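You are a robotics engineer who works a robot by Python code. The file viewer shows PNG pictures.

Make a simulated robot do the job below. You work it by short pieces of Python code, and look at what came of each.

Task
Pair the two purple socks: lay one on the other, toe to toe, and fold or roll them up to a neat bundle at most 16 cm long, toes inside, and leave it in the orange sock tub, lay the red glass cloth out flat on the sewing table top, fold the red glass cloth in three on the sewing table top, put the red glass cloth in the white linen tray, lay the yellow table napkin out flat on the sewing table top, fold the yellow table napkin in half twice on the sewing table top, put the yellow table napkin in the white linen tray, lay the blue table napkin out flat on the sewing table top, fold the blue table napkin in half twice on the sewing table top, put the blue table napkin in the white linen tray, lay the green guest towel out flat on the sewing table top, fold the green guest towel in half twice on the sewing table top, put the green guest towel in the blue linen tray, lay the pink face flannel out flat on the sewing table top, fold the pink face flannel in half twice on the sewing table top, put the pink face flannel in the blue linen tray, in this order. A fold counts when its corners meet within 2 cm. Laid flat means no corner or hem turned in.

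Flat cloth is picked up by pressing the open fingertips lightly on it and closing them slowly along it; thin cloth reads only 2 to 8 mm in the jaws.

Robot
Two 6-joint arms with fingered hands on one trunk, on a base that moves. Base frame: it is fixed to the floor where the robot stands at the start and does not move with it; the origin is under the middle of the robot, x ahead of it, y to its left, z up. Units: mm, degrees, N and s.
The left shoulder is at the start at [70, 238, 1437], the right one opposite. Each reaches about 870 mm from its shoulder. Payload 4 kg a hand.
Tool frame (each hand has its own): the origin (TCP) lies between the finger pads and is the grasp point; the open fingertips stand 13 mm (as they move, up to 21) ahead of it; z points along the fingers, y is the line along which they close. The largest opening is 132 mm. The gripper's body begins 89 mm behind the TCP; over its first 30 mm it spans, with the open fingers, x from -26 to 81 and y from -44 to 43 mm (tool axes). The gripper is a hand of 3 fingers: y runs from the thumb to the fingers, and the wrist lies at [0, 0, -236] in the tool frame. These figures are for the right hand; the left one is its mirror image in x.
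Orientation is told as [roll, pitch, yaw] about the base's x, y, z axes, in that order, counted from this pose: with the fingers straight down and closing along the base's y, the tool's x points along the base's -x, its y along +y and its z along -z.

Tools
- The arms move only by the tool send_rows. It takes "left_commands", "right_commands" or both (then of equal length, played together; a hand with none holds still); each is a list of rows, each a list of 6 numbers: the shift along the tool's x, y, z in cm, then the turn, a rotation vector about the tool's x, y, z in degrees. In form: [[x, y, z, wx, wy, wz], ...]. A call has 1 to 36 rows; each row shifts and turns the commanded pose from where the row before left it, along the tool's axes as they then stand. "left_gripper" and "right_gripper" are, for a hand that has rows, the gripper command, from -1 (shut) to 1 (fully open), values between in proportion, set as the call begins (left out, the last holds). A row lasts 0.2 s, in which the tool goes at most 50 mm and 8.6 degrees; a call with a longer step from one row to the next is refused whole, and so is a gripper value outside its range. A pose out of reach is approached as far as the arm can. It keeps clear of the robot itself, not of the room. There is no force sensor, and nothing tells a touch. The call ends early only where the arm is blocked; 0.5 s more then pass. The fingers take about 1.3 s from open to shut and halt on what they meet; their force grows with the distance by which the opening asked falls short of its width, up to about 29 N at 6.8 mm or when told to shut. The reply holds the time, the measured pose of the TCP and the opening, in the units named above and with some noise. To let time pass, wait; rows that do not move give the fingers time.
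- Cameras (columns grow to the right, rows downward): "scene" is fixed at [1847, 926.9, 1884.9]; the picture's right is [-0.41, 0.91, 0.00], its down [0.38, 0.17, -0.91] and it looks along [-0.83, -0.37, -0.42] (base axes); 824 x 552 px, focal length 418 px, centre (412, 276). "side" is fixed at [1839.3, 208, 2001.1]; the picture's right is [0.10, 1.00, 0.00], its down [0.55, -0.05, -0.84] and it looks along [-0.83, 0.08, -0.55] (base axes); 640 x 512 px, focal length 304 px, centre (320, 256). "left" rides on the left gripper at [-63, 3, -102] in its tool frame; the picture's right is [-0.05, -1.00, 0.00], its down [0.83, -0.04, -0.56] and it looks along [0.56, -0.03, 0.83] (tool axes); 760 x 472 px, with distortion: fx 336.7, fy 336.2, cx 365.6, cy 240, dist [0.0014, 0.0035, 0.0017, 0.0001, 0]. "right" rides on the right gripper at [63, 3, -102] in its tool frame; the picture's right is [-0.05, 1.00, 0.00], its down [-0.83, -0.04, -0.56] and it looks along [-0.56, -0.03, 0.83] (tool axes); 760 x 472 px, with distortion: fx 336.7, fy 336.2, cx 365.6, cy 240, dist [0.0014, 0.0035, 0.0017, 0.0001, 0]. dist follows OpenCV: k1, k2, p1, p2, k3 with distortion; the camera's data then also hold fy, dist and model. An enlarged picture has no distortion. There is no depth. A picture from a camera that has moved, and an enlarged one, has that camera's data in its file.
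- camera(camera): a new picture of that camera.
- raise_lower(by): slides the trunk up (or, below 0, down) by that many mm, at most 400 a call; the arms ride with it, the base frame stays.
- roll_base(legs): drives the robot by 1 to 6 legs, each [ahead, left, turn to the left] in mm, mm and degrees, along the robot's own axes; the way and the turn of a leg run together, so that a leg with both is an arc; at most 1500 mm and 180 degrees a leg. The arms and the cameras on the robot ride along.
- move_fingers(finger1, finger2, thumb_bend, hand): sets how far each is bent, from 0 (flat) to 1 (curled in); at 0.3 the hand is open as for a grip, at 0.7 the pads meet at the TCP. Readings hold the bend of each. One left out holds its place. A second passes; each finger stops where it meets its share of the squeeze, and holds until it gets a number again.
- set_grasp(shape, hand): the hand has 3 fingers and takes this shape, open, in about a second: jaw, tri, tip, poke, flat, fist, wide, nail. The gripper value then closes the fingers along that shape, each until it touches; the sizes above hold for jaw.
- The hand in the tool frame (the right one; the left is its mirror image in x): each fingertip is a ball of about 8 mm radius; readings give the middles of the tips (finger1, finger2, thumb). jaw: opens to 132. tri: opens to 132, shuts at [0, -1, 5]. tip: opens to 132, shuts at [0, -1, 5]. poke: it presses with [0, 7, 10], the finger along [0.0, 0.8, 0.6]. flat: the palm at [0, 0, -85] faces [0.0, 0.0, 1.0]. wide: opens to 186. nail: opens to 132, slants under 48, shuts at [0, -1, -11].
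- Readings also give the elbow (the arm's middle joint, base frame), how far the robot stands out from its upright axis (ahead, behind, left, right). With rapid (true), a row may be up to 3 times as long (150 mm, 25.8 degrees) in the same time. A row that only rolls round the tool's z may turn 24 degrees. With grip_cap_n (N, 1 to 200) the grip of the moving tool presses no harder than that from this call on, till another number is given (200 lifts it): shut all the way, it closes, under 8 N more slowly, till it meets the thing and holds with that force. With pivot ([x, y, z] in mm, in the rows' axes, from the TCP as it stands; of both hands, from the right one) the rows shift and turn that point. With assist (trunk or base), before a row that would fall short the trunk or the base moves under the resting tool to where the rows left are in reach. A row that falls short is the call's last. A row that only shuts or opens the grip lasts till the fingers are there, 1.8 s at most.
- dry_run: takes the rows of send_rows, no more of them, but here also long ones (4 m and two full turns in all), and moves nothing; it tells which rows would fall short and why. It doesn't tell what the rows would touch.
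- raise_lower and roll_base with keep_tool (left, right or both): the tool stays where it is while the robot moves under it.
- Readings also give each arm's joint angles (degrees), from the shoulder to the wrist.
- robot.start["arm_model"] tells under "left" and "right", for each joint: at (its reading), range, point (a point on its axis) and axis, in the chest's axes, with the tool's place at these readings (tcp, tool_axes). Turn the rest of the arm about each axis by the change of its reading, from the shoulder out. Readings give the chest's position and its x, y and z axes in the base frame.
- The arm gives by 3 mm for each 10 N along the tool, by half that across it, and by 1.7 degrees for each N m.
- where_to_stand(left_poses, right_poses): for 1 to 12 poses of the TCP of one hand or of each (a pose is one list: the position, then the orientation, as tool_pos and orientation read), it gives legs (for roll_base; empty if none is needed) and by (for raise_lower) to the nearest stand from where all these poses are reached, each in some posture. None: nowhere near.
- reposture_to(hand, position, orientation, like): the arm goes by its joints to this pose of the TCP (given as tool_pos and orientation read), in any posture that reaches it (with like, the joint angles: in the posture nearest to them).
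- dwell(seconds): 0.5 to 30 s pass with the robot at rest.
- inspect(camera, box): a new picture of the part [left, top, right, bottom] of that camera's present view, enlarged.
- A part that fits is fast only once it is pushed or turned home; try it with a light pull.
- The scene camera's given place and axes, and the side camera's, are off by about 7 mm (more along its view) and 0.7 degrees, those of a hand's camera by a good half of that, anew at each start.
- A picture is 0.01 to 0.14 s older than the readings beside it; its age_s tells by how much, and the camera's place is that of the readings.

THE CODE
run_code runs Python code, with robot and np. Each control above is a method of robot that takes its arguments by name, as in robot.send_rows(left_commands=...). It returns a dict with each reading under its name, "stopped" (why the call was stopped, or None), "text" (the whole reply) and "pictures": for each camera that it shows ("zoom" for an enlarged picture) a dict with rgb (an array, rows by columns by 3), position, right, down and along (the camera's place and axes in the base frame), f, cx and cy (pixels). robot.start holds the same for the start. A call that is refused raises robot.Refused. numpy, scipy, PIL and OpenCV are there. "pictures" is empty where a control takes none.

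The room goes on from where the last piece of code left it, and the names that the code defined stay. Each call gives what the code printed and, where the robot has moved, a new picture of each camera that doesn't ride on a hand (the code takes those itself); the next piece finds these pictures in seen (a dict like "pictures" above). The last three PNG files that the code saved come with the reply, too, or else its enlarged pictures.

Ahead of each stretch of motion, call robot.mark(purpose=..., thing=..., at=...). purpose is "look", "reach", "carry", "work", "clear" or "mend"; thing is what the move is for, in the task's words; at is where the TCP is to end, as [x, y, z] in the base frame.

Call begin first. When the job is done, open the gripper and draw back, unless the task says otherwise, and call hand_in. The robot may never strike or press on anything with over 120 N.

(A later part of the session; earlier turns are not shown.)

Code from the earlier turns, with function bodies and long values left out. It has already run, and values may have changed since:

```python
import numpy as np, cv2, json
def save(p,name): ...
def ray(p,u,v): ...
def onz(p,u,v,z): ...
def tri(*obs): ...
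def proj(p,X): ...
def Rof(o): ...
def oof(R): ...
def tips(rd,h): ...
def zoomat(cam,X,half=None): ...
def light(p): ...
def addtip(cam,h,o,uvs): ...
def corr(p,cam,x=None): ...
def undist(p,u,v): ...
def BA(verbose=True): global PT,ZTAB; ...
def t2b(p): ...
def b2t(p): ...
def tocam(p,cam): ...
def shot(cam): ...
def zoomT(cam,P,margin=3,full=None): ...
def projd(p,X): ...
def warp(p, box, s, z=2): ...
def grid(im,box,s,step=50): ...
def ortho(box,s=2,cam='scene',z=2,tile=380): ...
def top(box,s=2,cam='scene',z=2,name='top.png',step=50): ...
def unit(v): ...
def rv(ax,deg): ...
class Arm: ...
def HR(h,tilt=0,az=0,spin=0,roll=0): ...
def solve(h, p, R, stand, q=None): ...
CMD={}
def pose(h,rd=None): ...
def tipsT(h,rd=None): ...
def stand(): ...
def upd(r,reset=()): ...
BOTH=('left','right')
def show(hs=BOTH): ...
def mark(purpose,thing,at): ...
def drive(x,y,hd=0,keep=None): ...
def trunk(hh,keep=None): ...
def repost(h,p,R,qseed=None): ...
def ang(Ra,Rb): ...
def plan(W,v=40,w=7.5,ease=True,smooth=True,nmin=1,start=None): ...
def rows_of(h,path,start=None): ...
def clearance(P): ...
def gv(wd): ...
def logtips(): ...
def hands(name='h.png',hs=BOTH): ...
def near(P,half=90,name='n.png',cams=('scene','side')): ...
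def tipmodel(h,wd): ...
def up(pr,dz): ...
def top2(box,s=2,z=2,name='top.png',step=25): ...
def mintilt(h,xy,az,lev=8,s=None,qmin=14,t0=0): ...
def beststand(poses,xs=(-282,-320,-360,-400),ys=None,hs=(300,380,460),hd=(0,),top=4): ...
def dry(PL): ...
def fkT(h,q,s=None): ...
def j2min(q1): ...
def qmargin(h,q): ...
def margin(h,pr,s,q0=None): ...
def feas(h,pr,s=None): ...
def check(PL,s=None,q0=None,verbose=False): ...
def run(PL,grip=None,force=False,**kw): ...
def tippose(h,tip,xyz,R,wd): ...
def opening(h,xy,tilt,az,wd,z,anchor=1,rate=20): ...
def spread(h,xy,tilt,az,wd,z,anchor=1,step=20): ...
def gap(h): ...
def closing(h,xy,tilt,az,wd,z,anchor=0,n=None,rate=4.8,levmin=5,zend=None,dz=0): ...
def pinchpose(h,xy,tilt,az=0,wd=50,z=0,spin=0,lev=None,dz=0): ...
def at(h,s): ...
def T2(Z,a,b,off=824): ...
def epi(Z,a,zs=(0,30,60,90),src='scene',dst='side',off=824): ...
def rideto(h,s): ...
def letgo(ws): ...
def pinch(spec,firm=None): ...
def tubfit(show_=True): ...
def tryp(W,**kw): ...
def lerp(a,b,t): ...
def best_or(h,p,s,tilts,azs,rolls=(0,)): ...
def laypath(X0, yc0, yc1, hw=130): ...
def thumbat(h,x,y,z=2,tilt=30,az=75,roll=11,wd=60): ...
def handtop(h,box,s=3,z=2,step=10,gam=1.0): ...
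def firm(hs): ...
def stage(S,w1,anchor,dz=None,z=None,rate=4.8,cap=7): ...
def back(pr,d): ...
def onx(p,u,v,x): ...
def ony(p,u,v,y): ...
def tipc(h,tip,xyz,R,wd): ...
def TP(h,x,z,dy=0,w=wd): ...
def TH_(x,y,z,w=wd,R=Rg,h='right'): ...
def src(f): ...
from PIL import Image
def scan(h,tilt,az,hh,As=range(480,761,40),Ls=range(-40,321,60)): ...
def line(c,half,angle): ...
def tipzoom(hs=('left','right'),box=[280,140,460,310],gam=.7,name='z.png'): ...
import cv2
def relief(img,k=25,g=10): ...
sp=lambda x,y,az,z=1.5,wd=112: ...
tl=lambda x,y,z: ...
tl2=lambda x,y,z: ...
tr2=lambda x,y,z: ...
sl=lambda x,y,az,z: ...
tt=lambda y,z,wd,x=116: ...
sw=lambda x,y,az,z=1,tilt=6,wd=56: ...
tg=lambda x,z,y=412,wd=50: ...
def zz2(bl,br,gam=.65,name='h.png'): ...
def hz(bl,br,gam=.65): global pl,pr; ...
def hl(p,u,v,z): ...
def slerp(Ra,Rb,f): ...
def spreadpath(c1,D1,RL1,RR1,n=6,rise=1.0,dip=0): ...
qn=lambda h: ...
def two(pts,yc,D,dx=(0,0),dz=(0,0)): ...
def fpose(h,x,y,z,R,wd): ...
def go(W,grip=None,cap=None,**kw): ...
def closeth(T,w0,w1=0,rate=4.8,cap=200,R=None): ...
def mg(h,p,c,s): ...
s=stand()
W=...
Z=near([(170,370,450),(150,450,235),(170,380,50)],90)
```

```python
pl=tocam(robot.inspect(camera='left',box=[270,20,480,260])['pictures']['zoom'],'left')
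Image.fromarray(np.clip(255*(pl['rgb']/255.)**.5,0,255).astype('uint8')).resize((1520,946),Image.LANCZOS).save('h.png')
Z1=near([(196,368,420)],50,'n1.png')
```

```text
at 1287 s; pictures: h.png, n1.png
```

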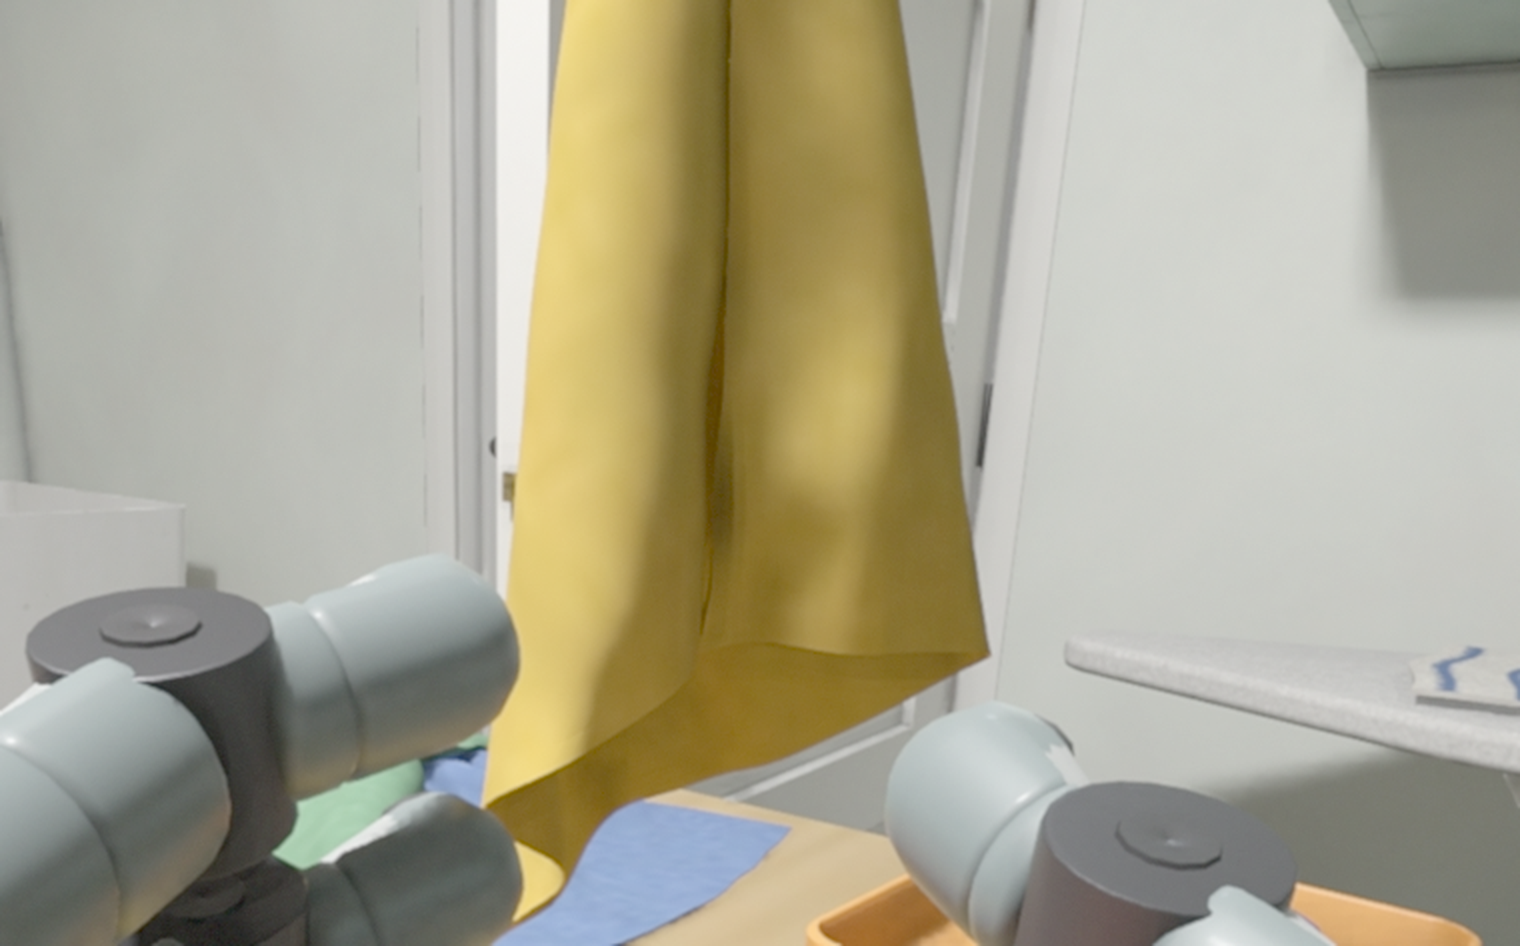

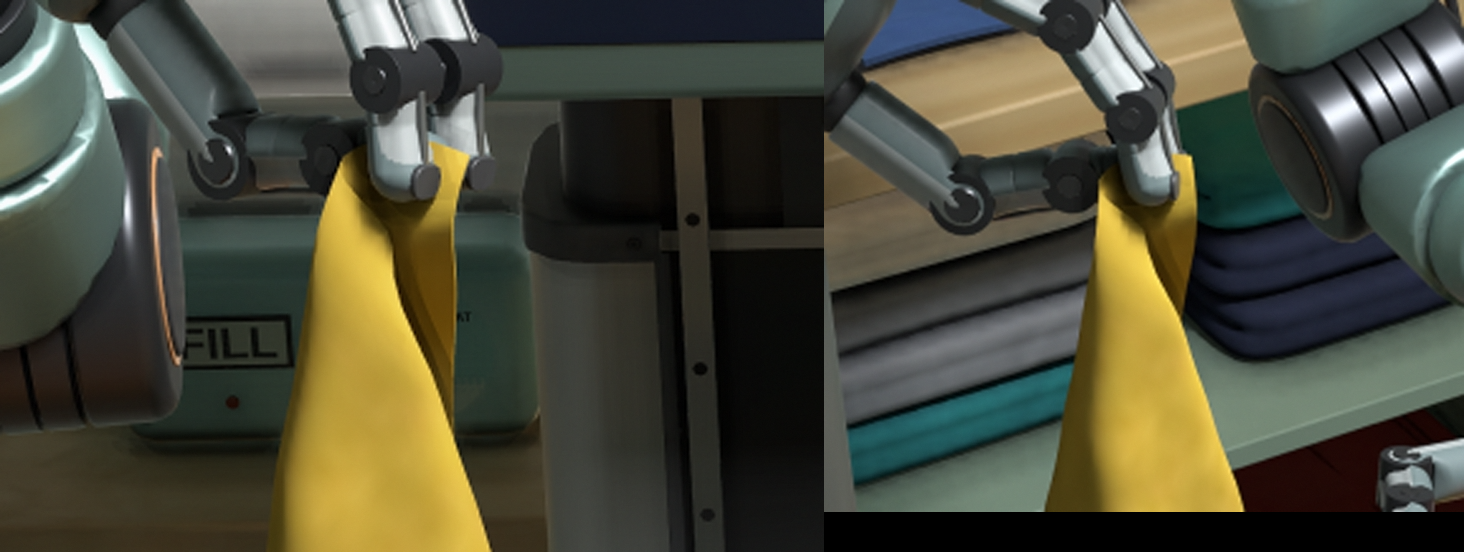

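```python
pl1=pl
for nm,u,v in(('A',705/2,640/2),('root',988/2,655/2),('farfold',485/2,803/2)):
    o,d=ray(pl1,u,v);print(nm,[(o+d*(z-o[2])/d[2]).round(0).tolist() for z in(150,160,170,180)])
print(T2(Z,(448,410),(1191,366)),T2(Z,(326,375),(1078,370)))
Rk=HR('left',102,68,-90,0)
print(mg('left',(150,470,170),(102,68,-90,0),stand()),mg('left',(185,400,175),(102,68,-90,0),stand()))
```

```text
A [[240.0, 292.0, 150.0], [210.0, 341.0, 160.0], [180.0, 389.0, 170.0], [150.0, 438.0, 180.0]]
root [[169.0, 248.0, 150.0], [150.0, 303.0, 160.0], [130.0, 358.0, 170.0], [111.0, 413.0, 180.0]]
farfold [[182.0, 456.0, 150.0], [160.0, 481.0, 160.0], [139.0, 505.0, 170.0], [118.0, 530.0, 180.0]]
(array([211.3, 424.8, 133.9]), [3.2, 3.2]) (array([169.3, 292.8, 155.4]), [2.7, 2.7])
19 15
at 1287 s; pictures: none, as the robot has not moved
```

```python
Rk=HR('left',102,58,-90,0)
mark('mend','yellow table napkin',[185,365,178])
go({'left':[(np.array([118,485,178.]),HR('left',103,58,-45,0)),(np.array([140,432,172.]),Rk)]},grip={'left':44},w=8)
show(['left']);print(tipsT('left').round(0))
P=hands('h2.png',['left'])
pl=tocam(robot.inspect(camera='left',box=[200,60,560,330])['pictures']['zoom'],'left')
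Image.fromarray(np.clip(255*(pl['rgb']/255.)**.5,0,255).astype('uint8')).resize((1520,946),Image.LANCZOS).save('h.png')
```

```text
left tcp [140.5 430.7 171.1] err [ 0.5 -1.3 -0.9] ang 0.4 w 43.9 tipz [135.  135.1 194.4] q [ 14.  -5.  85.  94. -57.  93.]
stand [-474.8  418.8    0.4  402.6] t 1289.7
[[157. 427. 143.]
 [137. 415. 143.]
 [139. 433. 202.]]
at 1290 s; pictures: scene, side, h2.png, h.png
```

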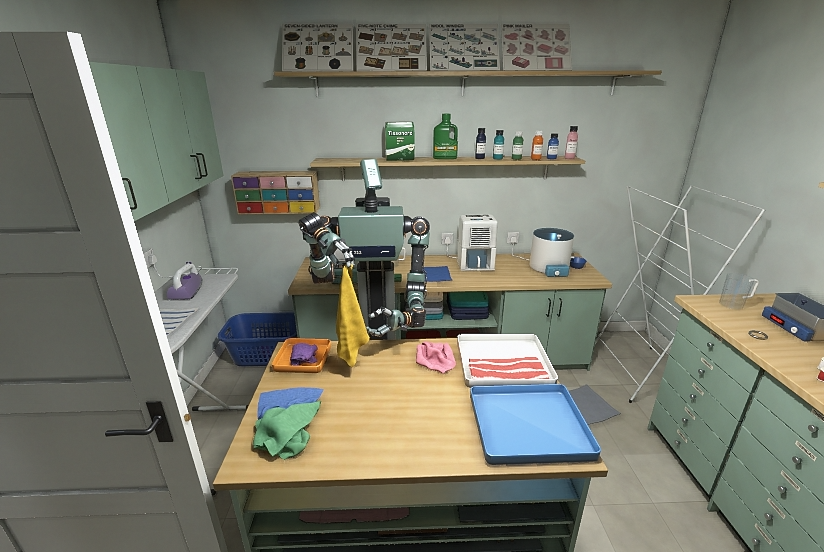

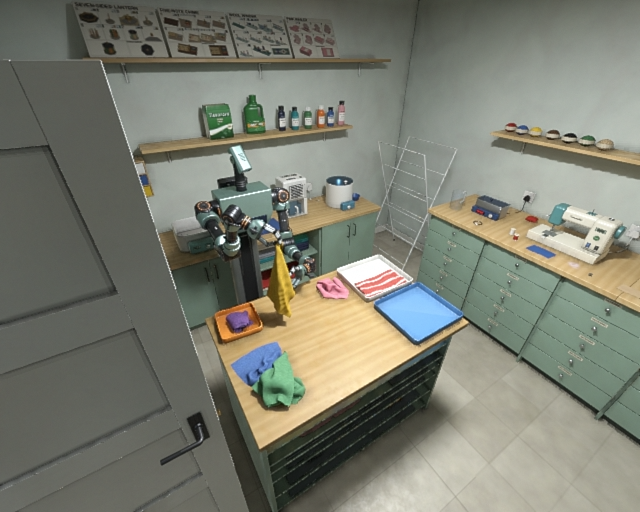

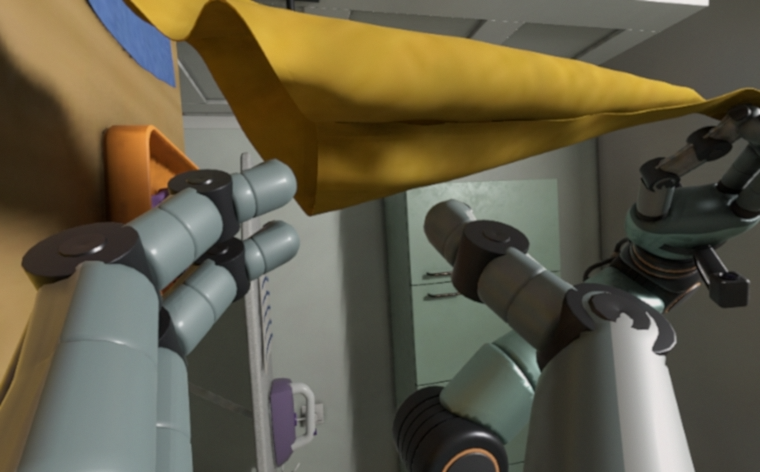

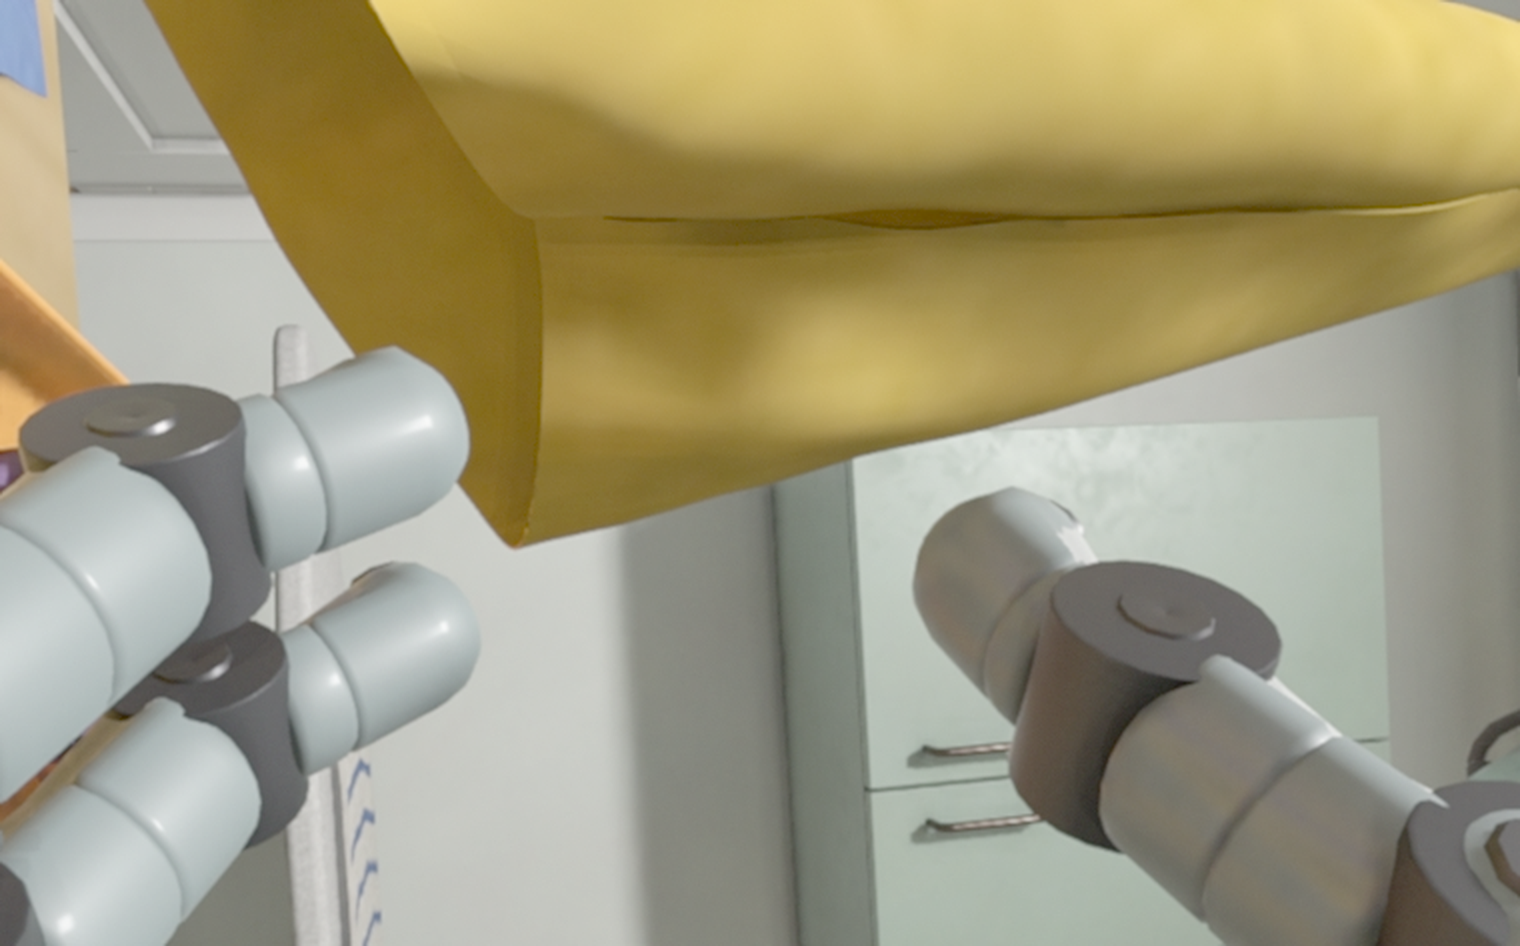

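```python
print('seam foot',tri((pl1,700/2,650/2),(pl,536/2,222/2)))
print('hem end',tri((pl1,705/2,625/2),(pl,604/2,217/2)))
print('root',tri((pl1,988/2,655/2),(pl,516/2,547/2)))
print('farfold',tri((pl1,485/2,803/2),(P['left'],217,0)))
pl2=pl
pl=tocam(robot.inspect(camera='left',box=[270,85,400,165])['pictures']['zoom'],'left')
g=pl['rgb'].astype(float);g=(g-g.min())/(np.percentile(g,99.5)-g.min())
Image.fromarray(np.clip(255*g**.7,0,255).astype('uint8')).resize((1520,946),Image.LANCZOS).save('h.png')
```

```text
seam foot (array([194. , 368.4, 162.9]), [0.6, 0.6])
hem end (array([191.7, 373.3, 170.8]), [1.4, 1.4])
root (array([149.6, 302.8, 159.6]), [0.5, 0.5])
farfold (array([234.6, 395.3, 124.7]), [0.4, 0.4])
at 1290 s; pictures: h.png
```

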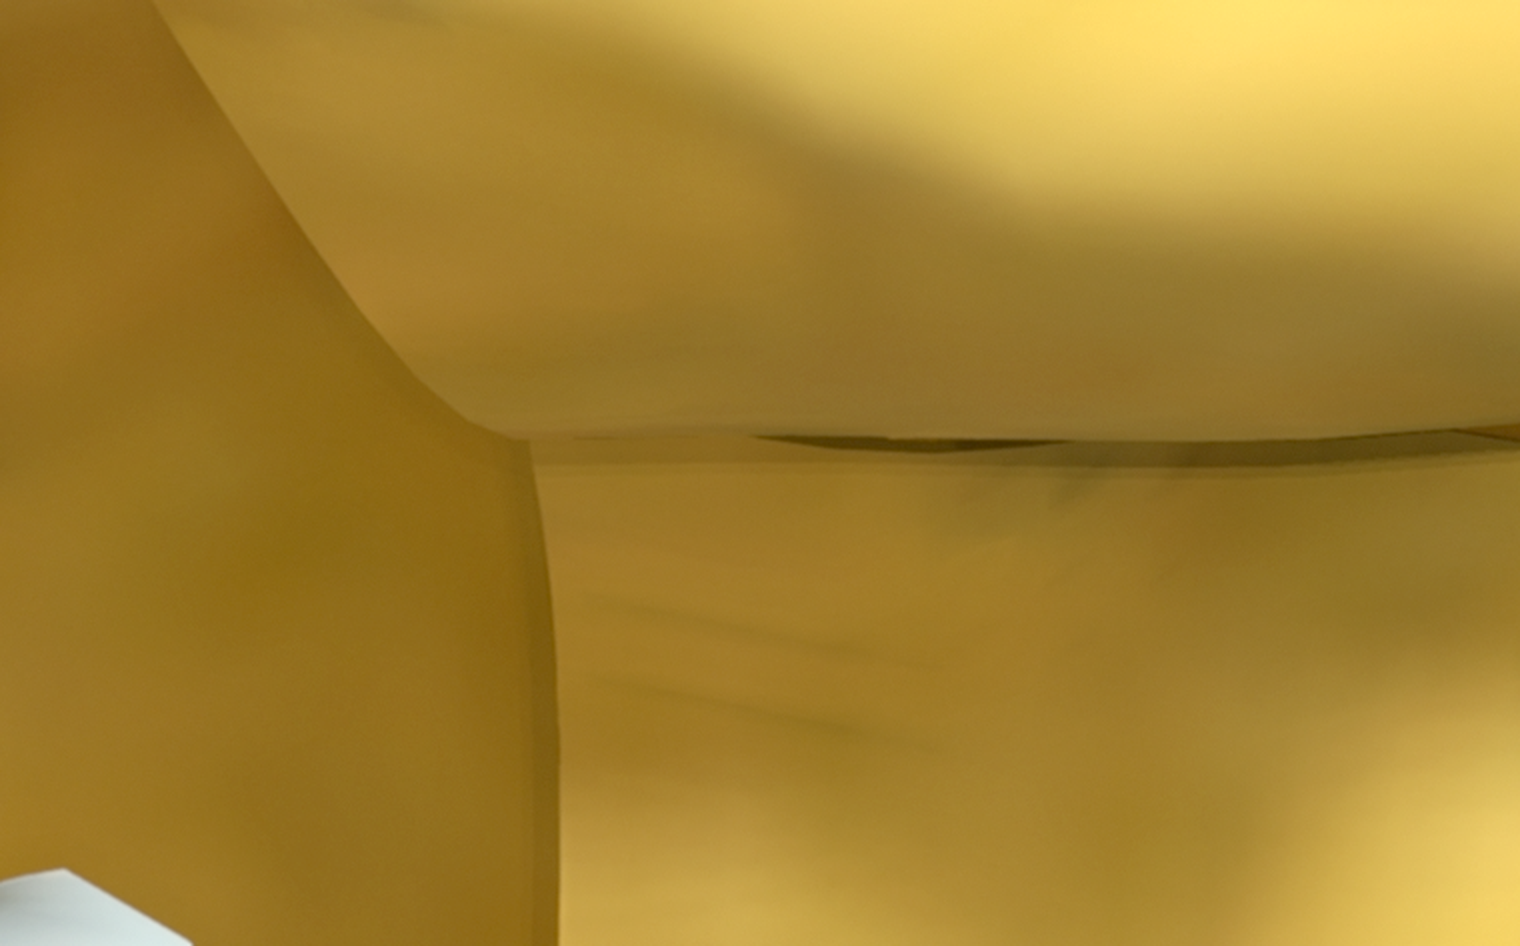

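```python
s=stand()
print({az:mg('left',(195,350,215),(106,az,-90,0),s) for az in(40,46,52,58)})
def fcen(h,xyz,R,wd):
    return np.asarray(xyz,float)-R@tipmodel(h,wd)[:2].mean(0),R
Rk=HR('left',106,50,-90,0)
u=np.array([.56,.83,0]);nin=np.array([.83,-.56,0]);F=np.array([194,368.4,163.])-19*u
W={'left':[fcen('left',F-38*nin+10*u+[0,0,-20],Rk,80),fcen('left',F-10*nin+[0,0,-19],Rk,80),fcen('left',F+13*nin+[0,0,-14],Rk,80),fcen('left',F+14*nin+[0,0,2],Rk,80),fcen('left',F+9*nin+[0,0,13],Rk,80)]}
go(W,grip={'left':80},v=[15,12,9,7,7])
show(['left']);print(tipsT('left').round(0))
pl=tocam(robot.inspect(camera='left',box=[130,90,450,320])['pictures']['zoom'],'left')
Image.fromarray(np.clip(255*(pl['rgb']/255.)**.5,0,255).astype('uint8')).resize((1520,946),Image.LANCZOS).save('h.png')
```

```text
{40: -34, 46: -20, 52: -12, 58: -5}
left rows 13 ikerr 0.0 clear 68 maxdq 4 min|q5| 46 margins [78. -8. 57. 71. 60. 79.] q [ 19. -18.  81.  85. -47.  90.]
left hand would fall short: row 3, 4, 5, 6, 7, 8, 9, 10, 11 (row 3: the arm would meet the robot's body; short by 15.0 mm and 4.0 degrees; the last pose is in reach with the trunk moved by 200.0 mm; with assist the robot looks for a place from which the rows a
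Traceback (most recent call last):
  File "code541", line 8, in <module>
    go(W,grip={'left':80},v=[15,12,9,7,7])
    ~~^^^^^^^^^^^^^^^^^^^^^^^^^^^^^^^^^^^^
  File "code504", line 2, in go
    g,PL=tryp(W,**kw);assert g,'not reachable'
                             ^
AssertionError: not reachable
at 1290 s; pictures: scene, side
```

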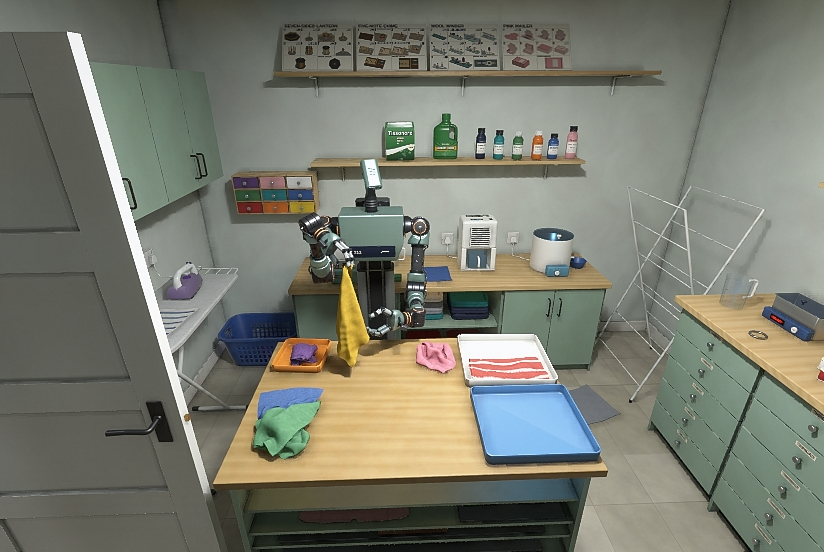

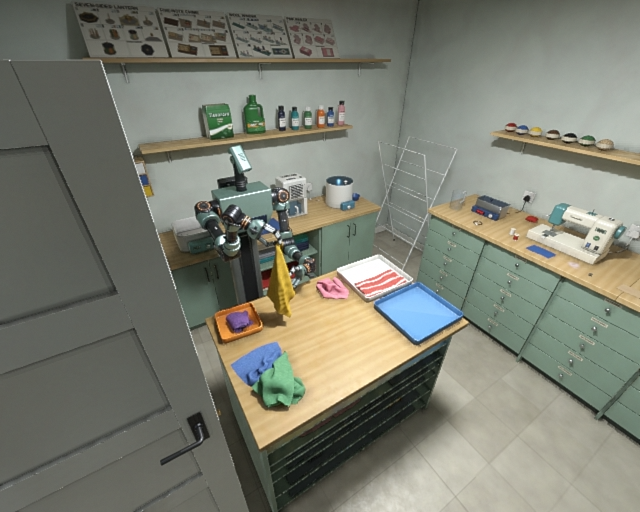

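```python
sh=np.array([8,55,0.]);pR,RR=CMD['right']
Rk=HR('left',106,54,-90,0)
print(mg('right',pR+sh,(60,48,105,0),s),mg('left',(203,405,215),(106,54,-90,0),s))
F=np.array([194,368.4,163.])-19*u+sh
go({'left':[fcen('left',F-48*nin+14*u+[0,0,-20],Rk,80)],'right':[(pR+sh,RR)]},grip={'left':80},v=10)
upd(robot.dwell(seconds=1),BOTH)
pl=tocam(robot.inspect(camera='left',box=[130,60,450,290])['pictures']['zoom'],'left')
im=np.clip(255*(pl['rgb']/255.)**.5,0,255).astype('uint8').copy()
for X in(np.array([194,368.4,163.])+sh,np.array([149.6,302.8,159.6])+sh):
    a=proj(pl,X);cv2.circle(im,(int(a[0]),int(a[1])),3,(255,0,0),-1)
Image.fromarray(im).resize((1520,946),Image.LANCZOS).save('h.png')
```

```text
16 5
at 1293 s; pictures: scene, side, h.png
```

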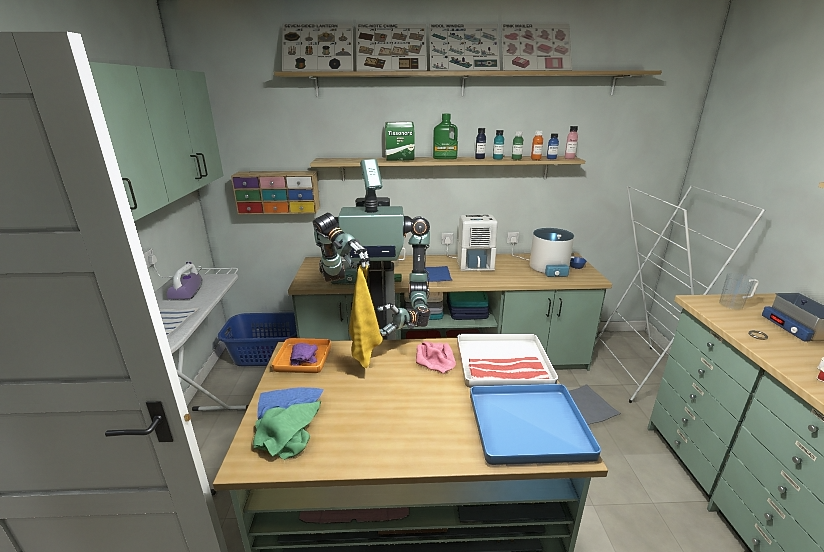

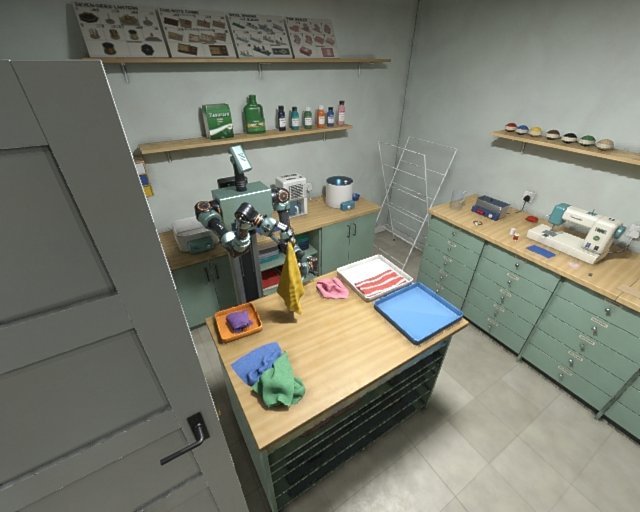

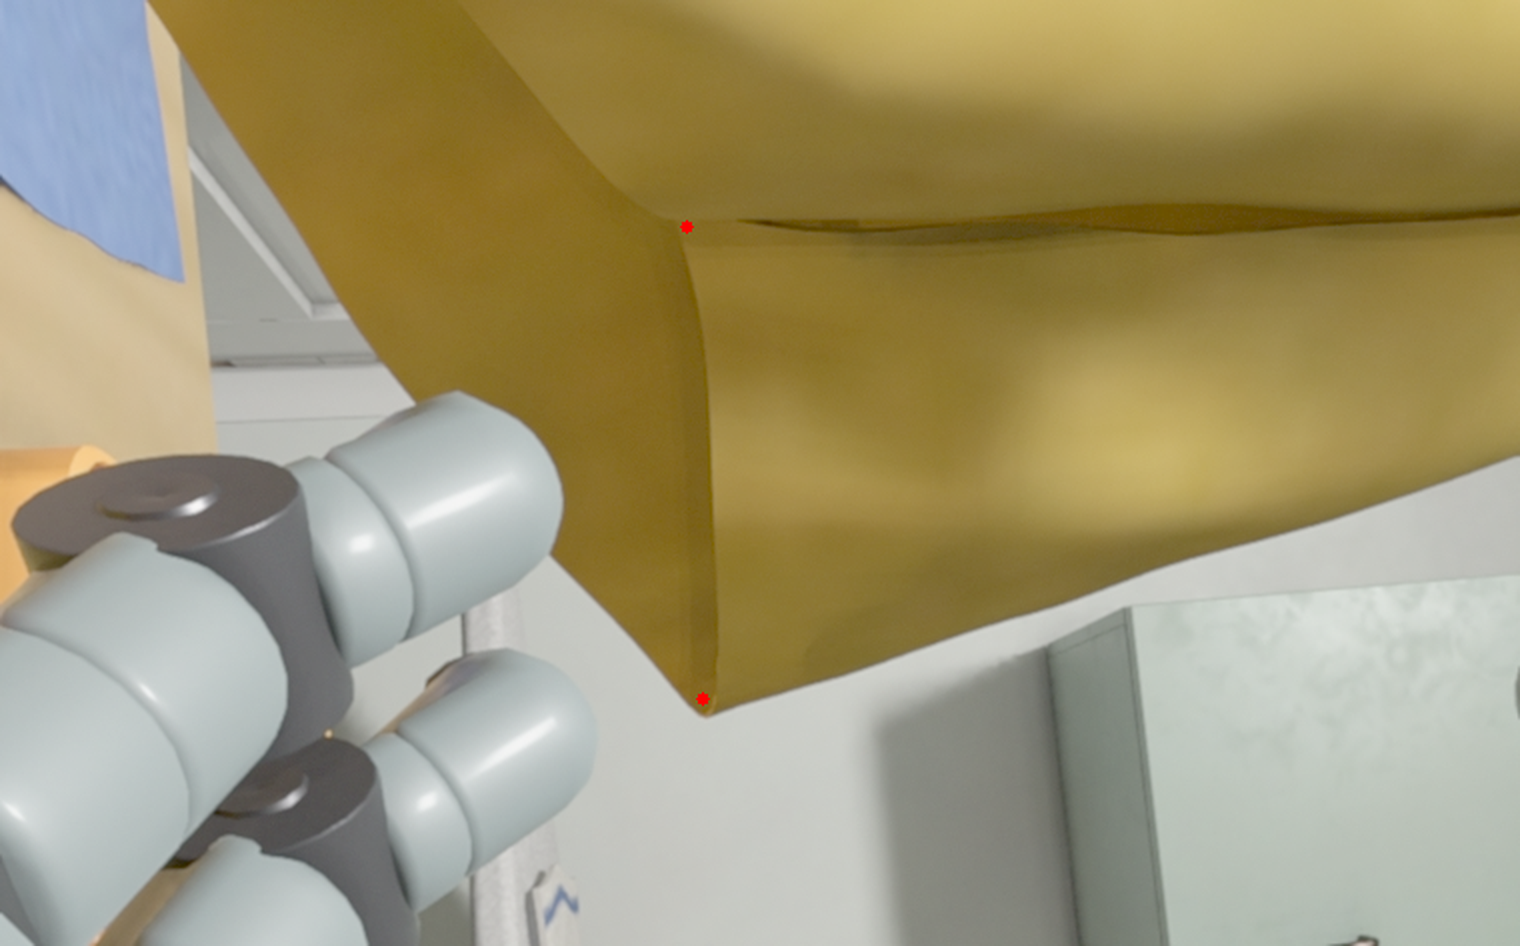

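```python
W={'left':[fcen('left',F-10*nin+[0,0,-15],Rk,80),fcen('left',F+13*nin+[0,0,-11],Rk,80),fcen('left',F+15*nin+[0,0,3],Rk,80),fcen('left',F+11*nin+[0,0,14],Rk,80)]}
go(W,v=[12,9,6,6])
show(['left']);print(tipsT('left').round(0))
pl=tocam(robot.inspect(camera='left',box=[130,60,450,290])['pictures']['zoom'],'left')
Image.fromarray(np.clip(255*(pl['rgb']/255.)**.5,0,255).astype('uint8')).resize((1520,946),Image.LANCZOS).save('h.png')
```

```text
left tcp [190.2 416.  221.9] err [ 0.4 -0.1  0.2] ang 0.2 w 78.6 tipz [169.4 169.6 262.1] q [ 22.  -8.  80.  93. -51.  93.]
stand [-474.6  419.     0.4  402.6] t 1297.9
[[211. 409. 177.]
 [191. 395. 178.]
 [184. 423. 270.]]
at 1298 s; pictures: scene, side, h.png
```

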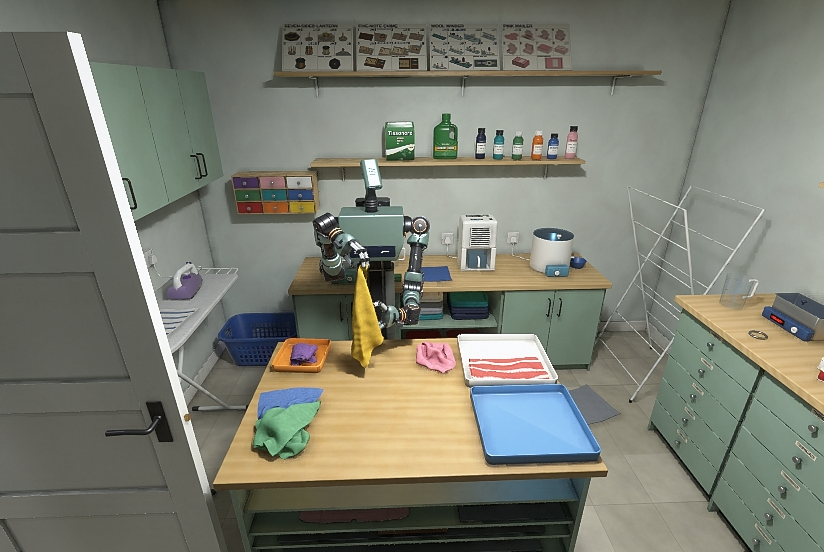

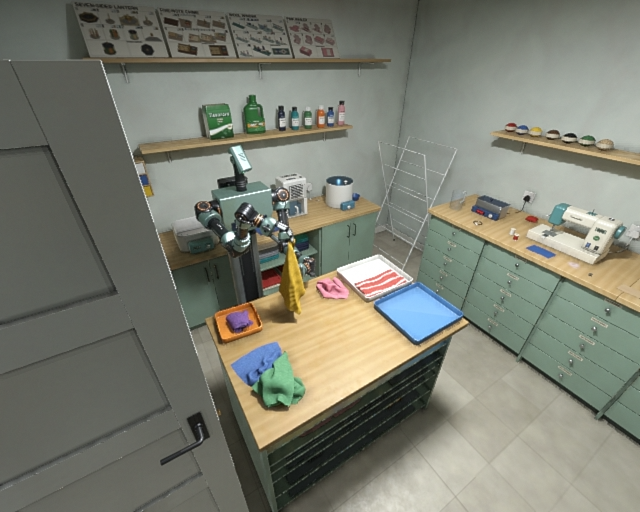

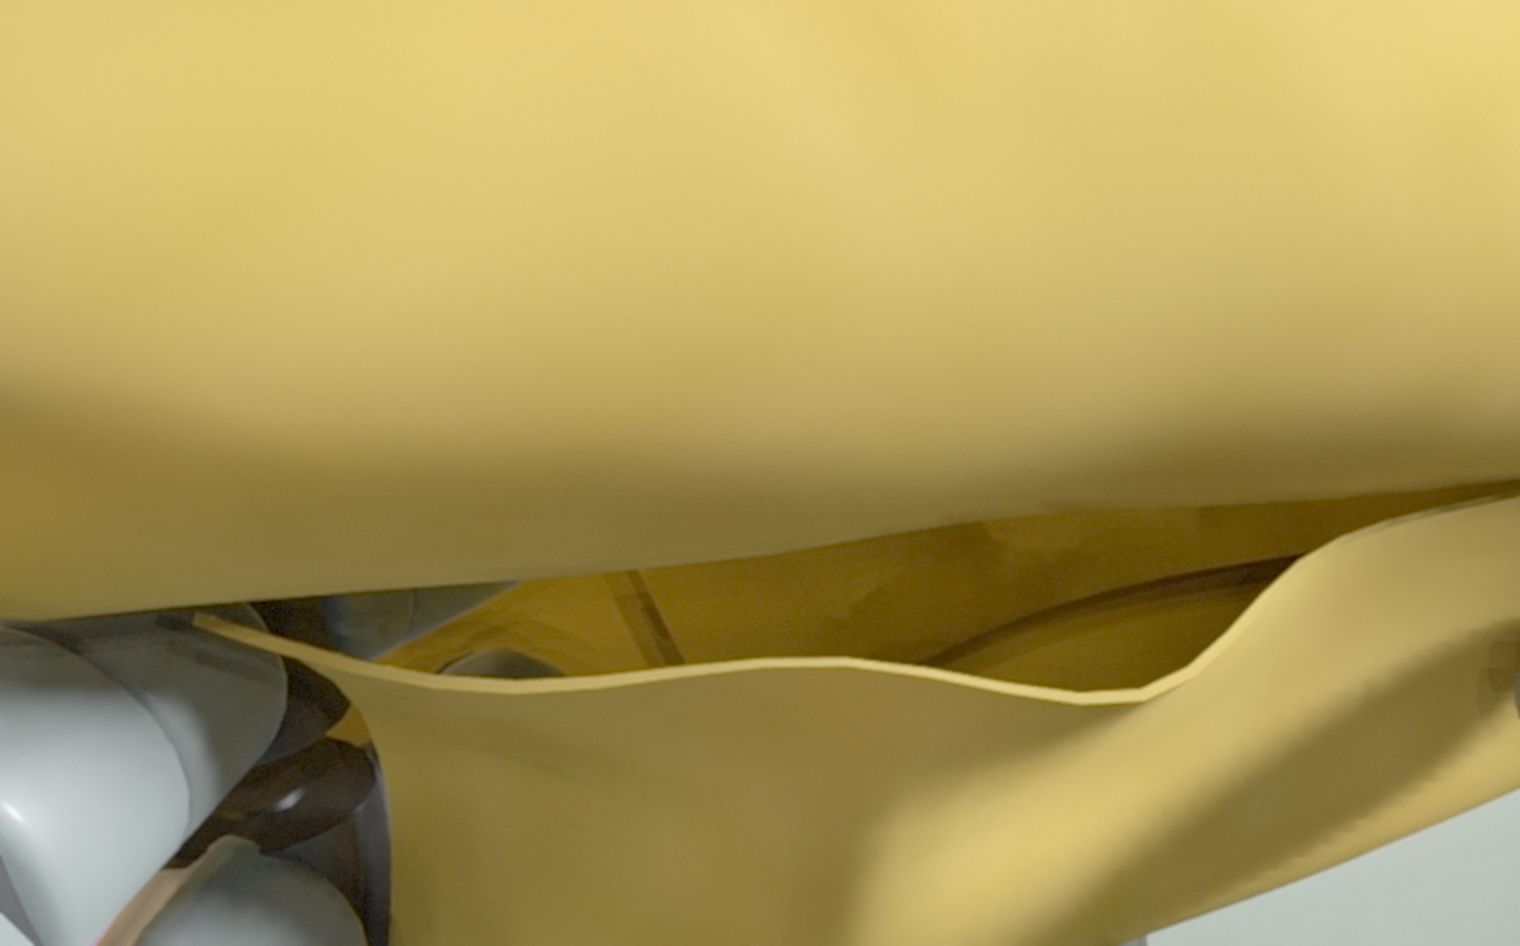

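```python
go({'left':[fcen('left',F-14*nin-2*u+[0,0,12],Rk,80)]},v=7)
print(tipsT('left').round(0))
pl=tocam(robot.inspect(camera='left',box=[110,90,430,320])['pictures']['zoom'],'left')
Image.fromarray(np.clip(255*(pl['rgb']/255.)**.5,0,255).astype('uint8')).resize((1520,946),Image.LANCZOS).save('h.png')
Z=near([(180,420,190)],70)
```

```text
[[188. 420. 174.]
 [168. 406. 175.]
 [161. 434. 267.]]
at 1300 s; pictures: scene, side, h.png, n.png
```

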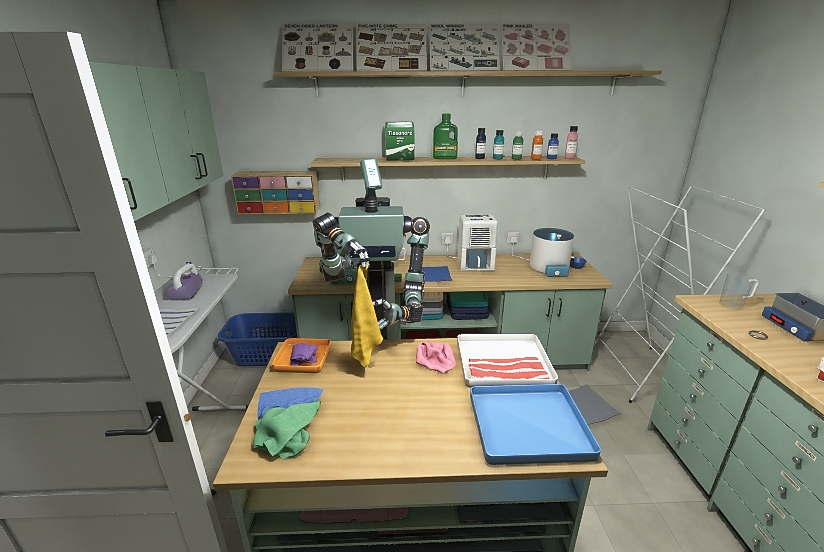

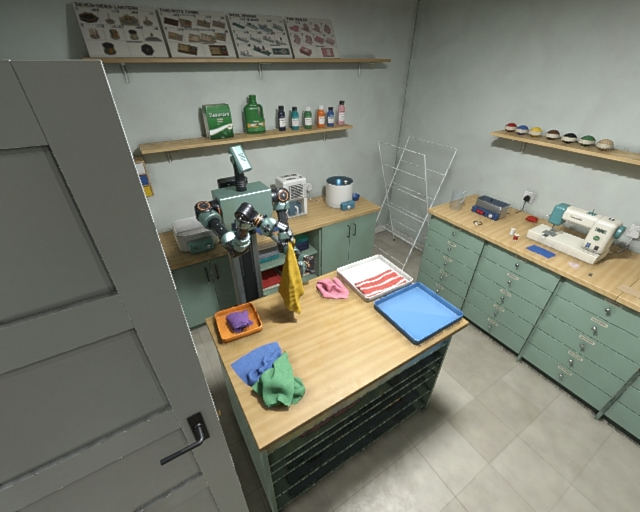

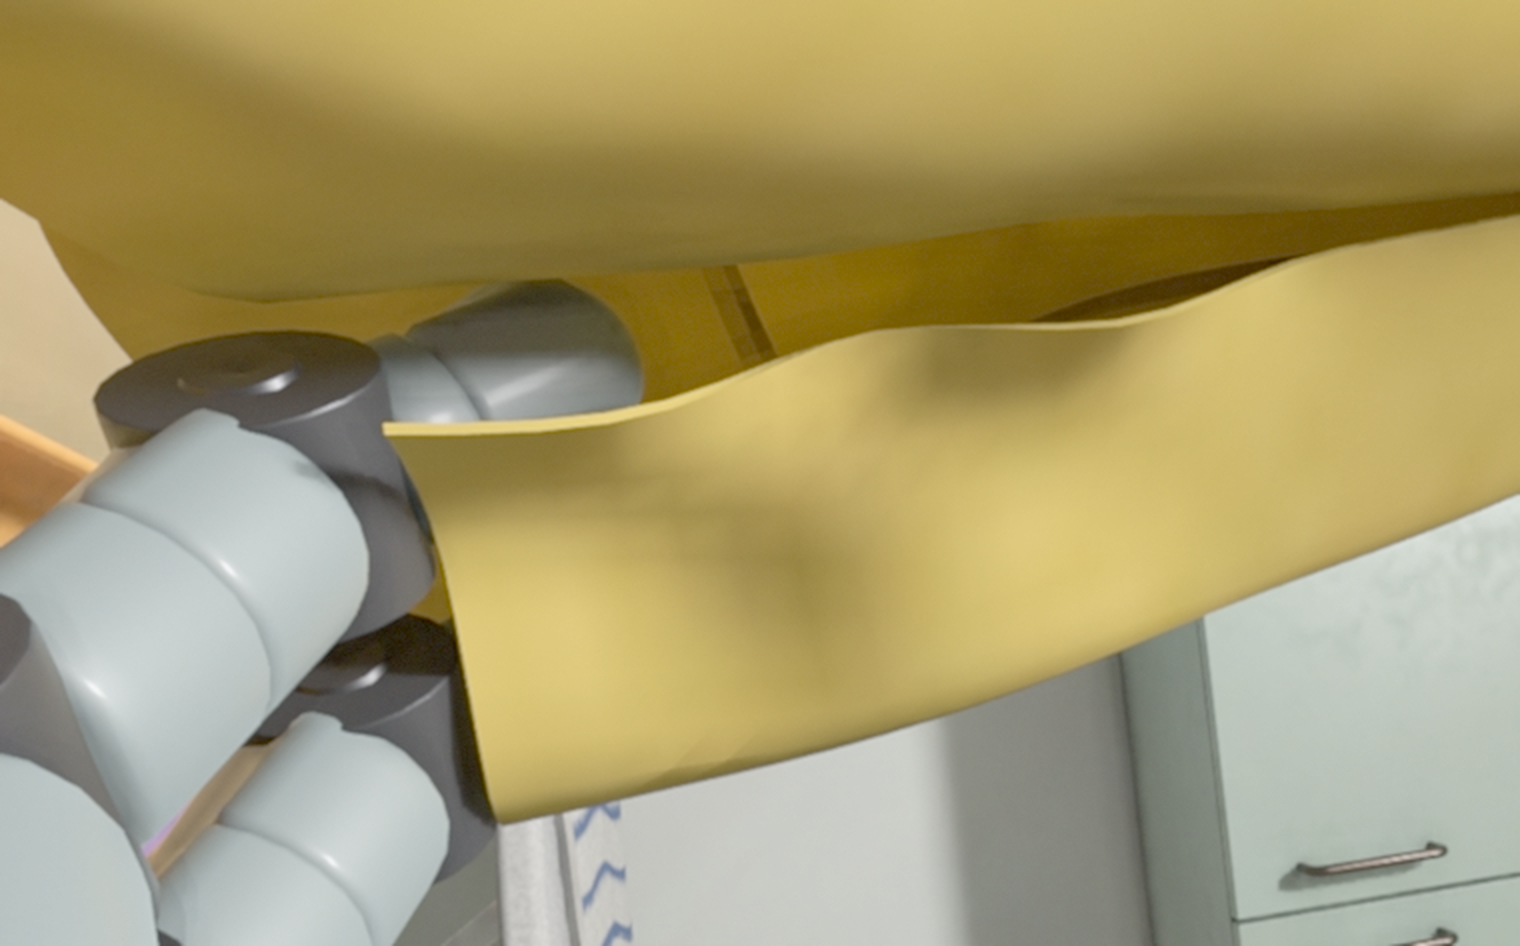

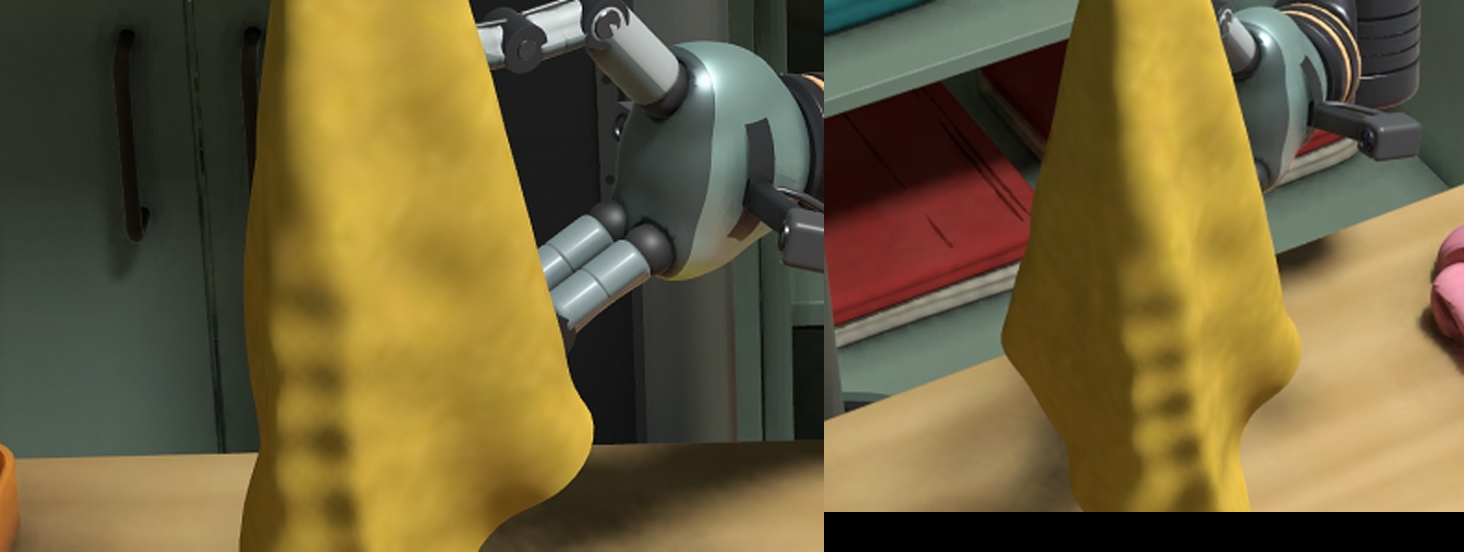

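```python
def closefi(T,w0,w1=0,rate=4.8,cap=16):
    n=int(np.ceil((w0-max(w1,0))/rate))+1
    PL={h:[fcen(h,T[h],CMD[h][1],max(w0-rate*(i+1),w1 if w1>0 else -4)) for i in range(n)] for h in T}
    run(PL,grip={h:w1 for h in T},grip_cap_n=cap);print({h:gap(h).round(1) for h in T})
closefi({'left':F-14*nin-2*u+[0,0,12]},80)
pl=tocam(robot.inspect(camera='left',box=[200,90,520,320])['pictures']['zoom'],'left')
Image.fromarray(np.clip(255*(pl['rgb']/255.)**.5,0,255).astype('uint8')).save('h.png');print(gap('right'))
```

```text
{'left': array([9. , 8.2])}
[0.8 3.1]
at 1304 s; pictures: scene, side, h.png
```

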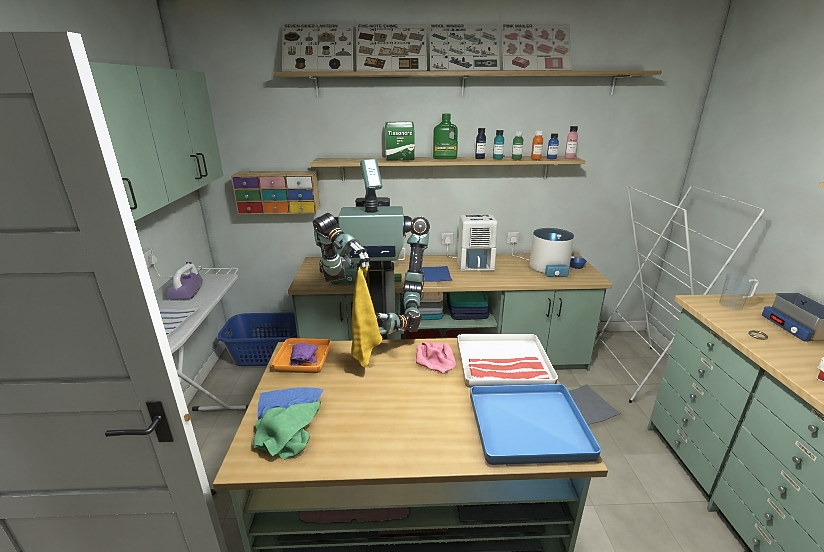

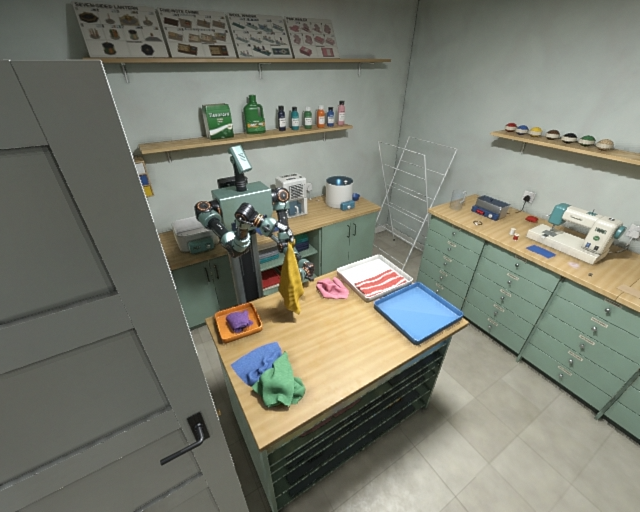

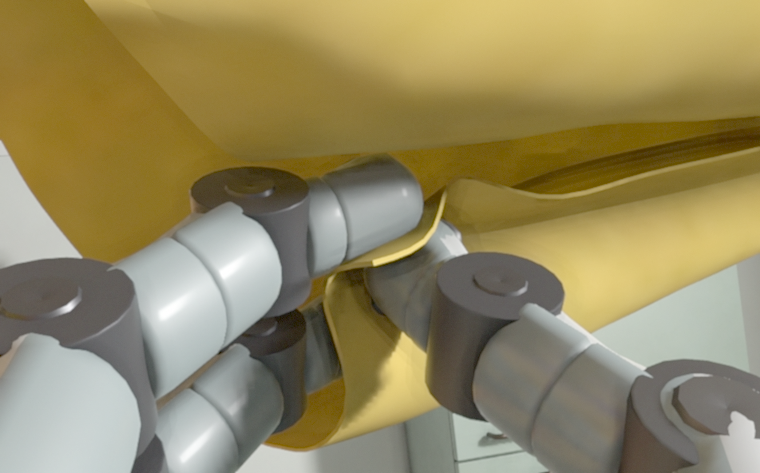

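```python
W=spreadpath((228,424,338),250,HR('left',68,80,0,0),HR('right',72,80,52,0),dip=8,rise=.8)
for q in W['left'][:2]: q[0][0]-=10
mark('mend','yellow table napkin',W['right'][-1][0])
go(W,v=26,w=7)
drive(-440,424)
for h in BOTH: CMD[h]=pose(h)
show(BOTH);print(gap('left'),gap('right'))
Z=near([(260,300,335),(260,550,335),(260,424,40)],50)
P=hands('h.png')
```

```text
left tcp [264.7 547.9 335.9] err [0. 0. 0.] ang 0.0 w 0.0 tipz [336.5 314.3 326. ] q [ 68.  11.  49.  74. -98.  25.]
right tcp [262.4 297.5 335.8] err [0. 0. 0.] ang 0.0 w 0.1 tipz [334.4 320.9 326.5] q [ 65.  11.  52.  78. -96. -26.]
stand [-438.4  424.5   -0.4  403. ] t 1310.5
[3.5 7.1] [0.8 3.1]
at 1312 s; pictures: scene, side, n.png, h.png
```

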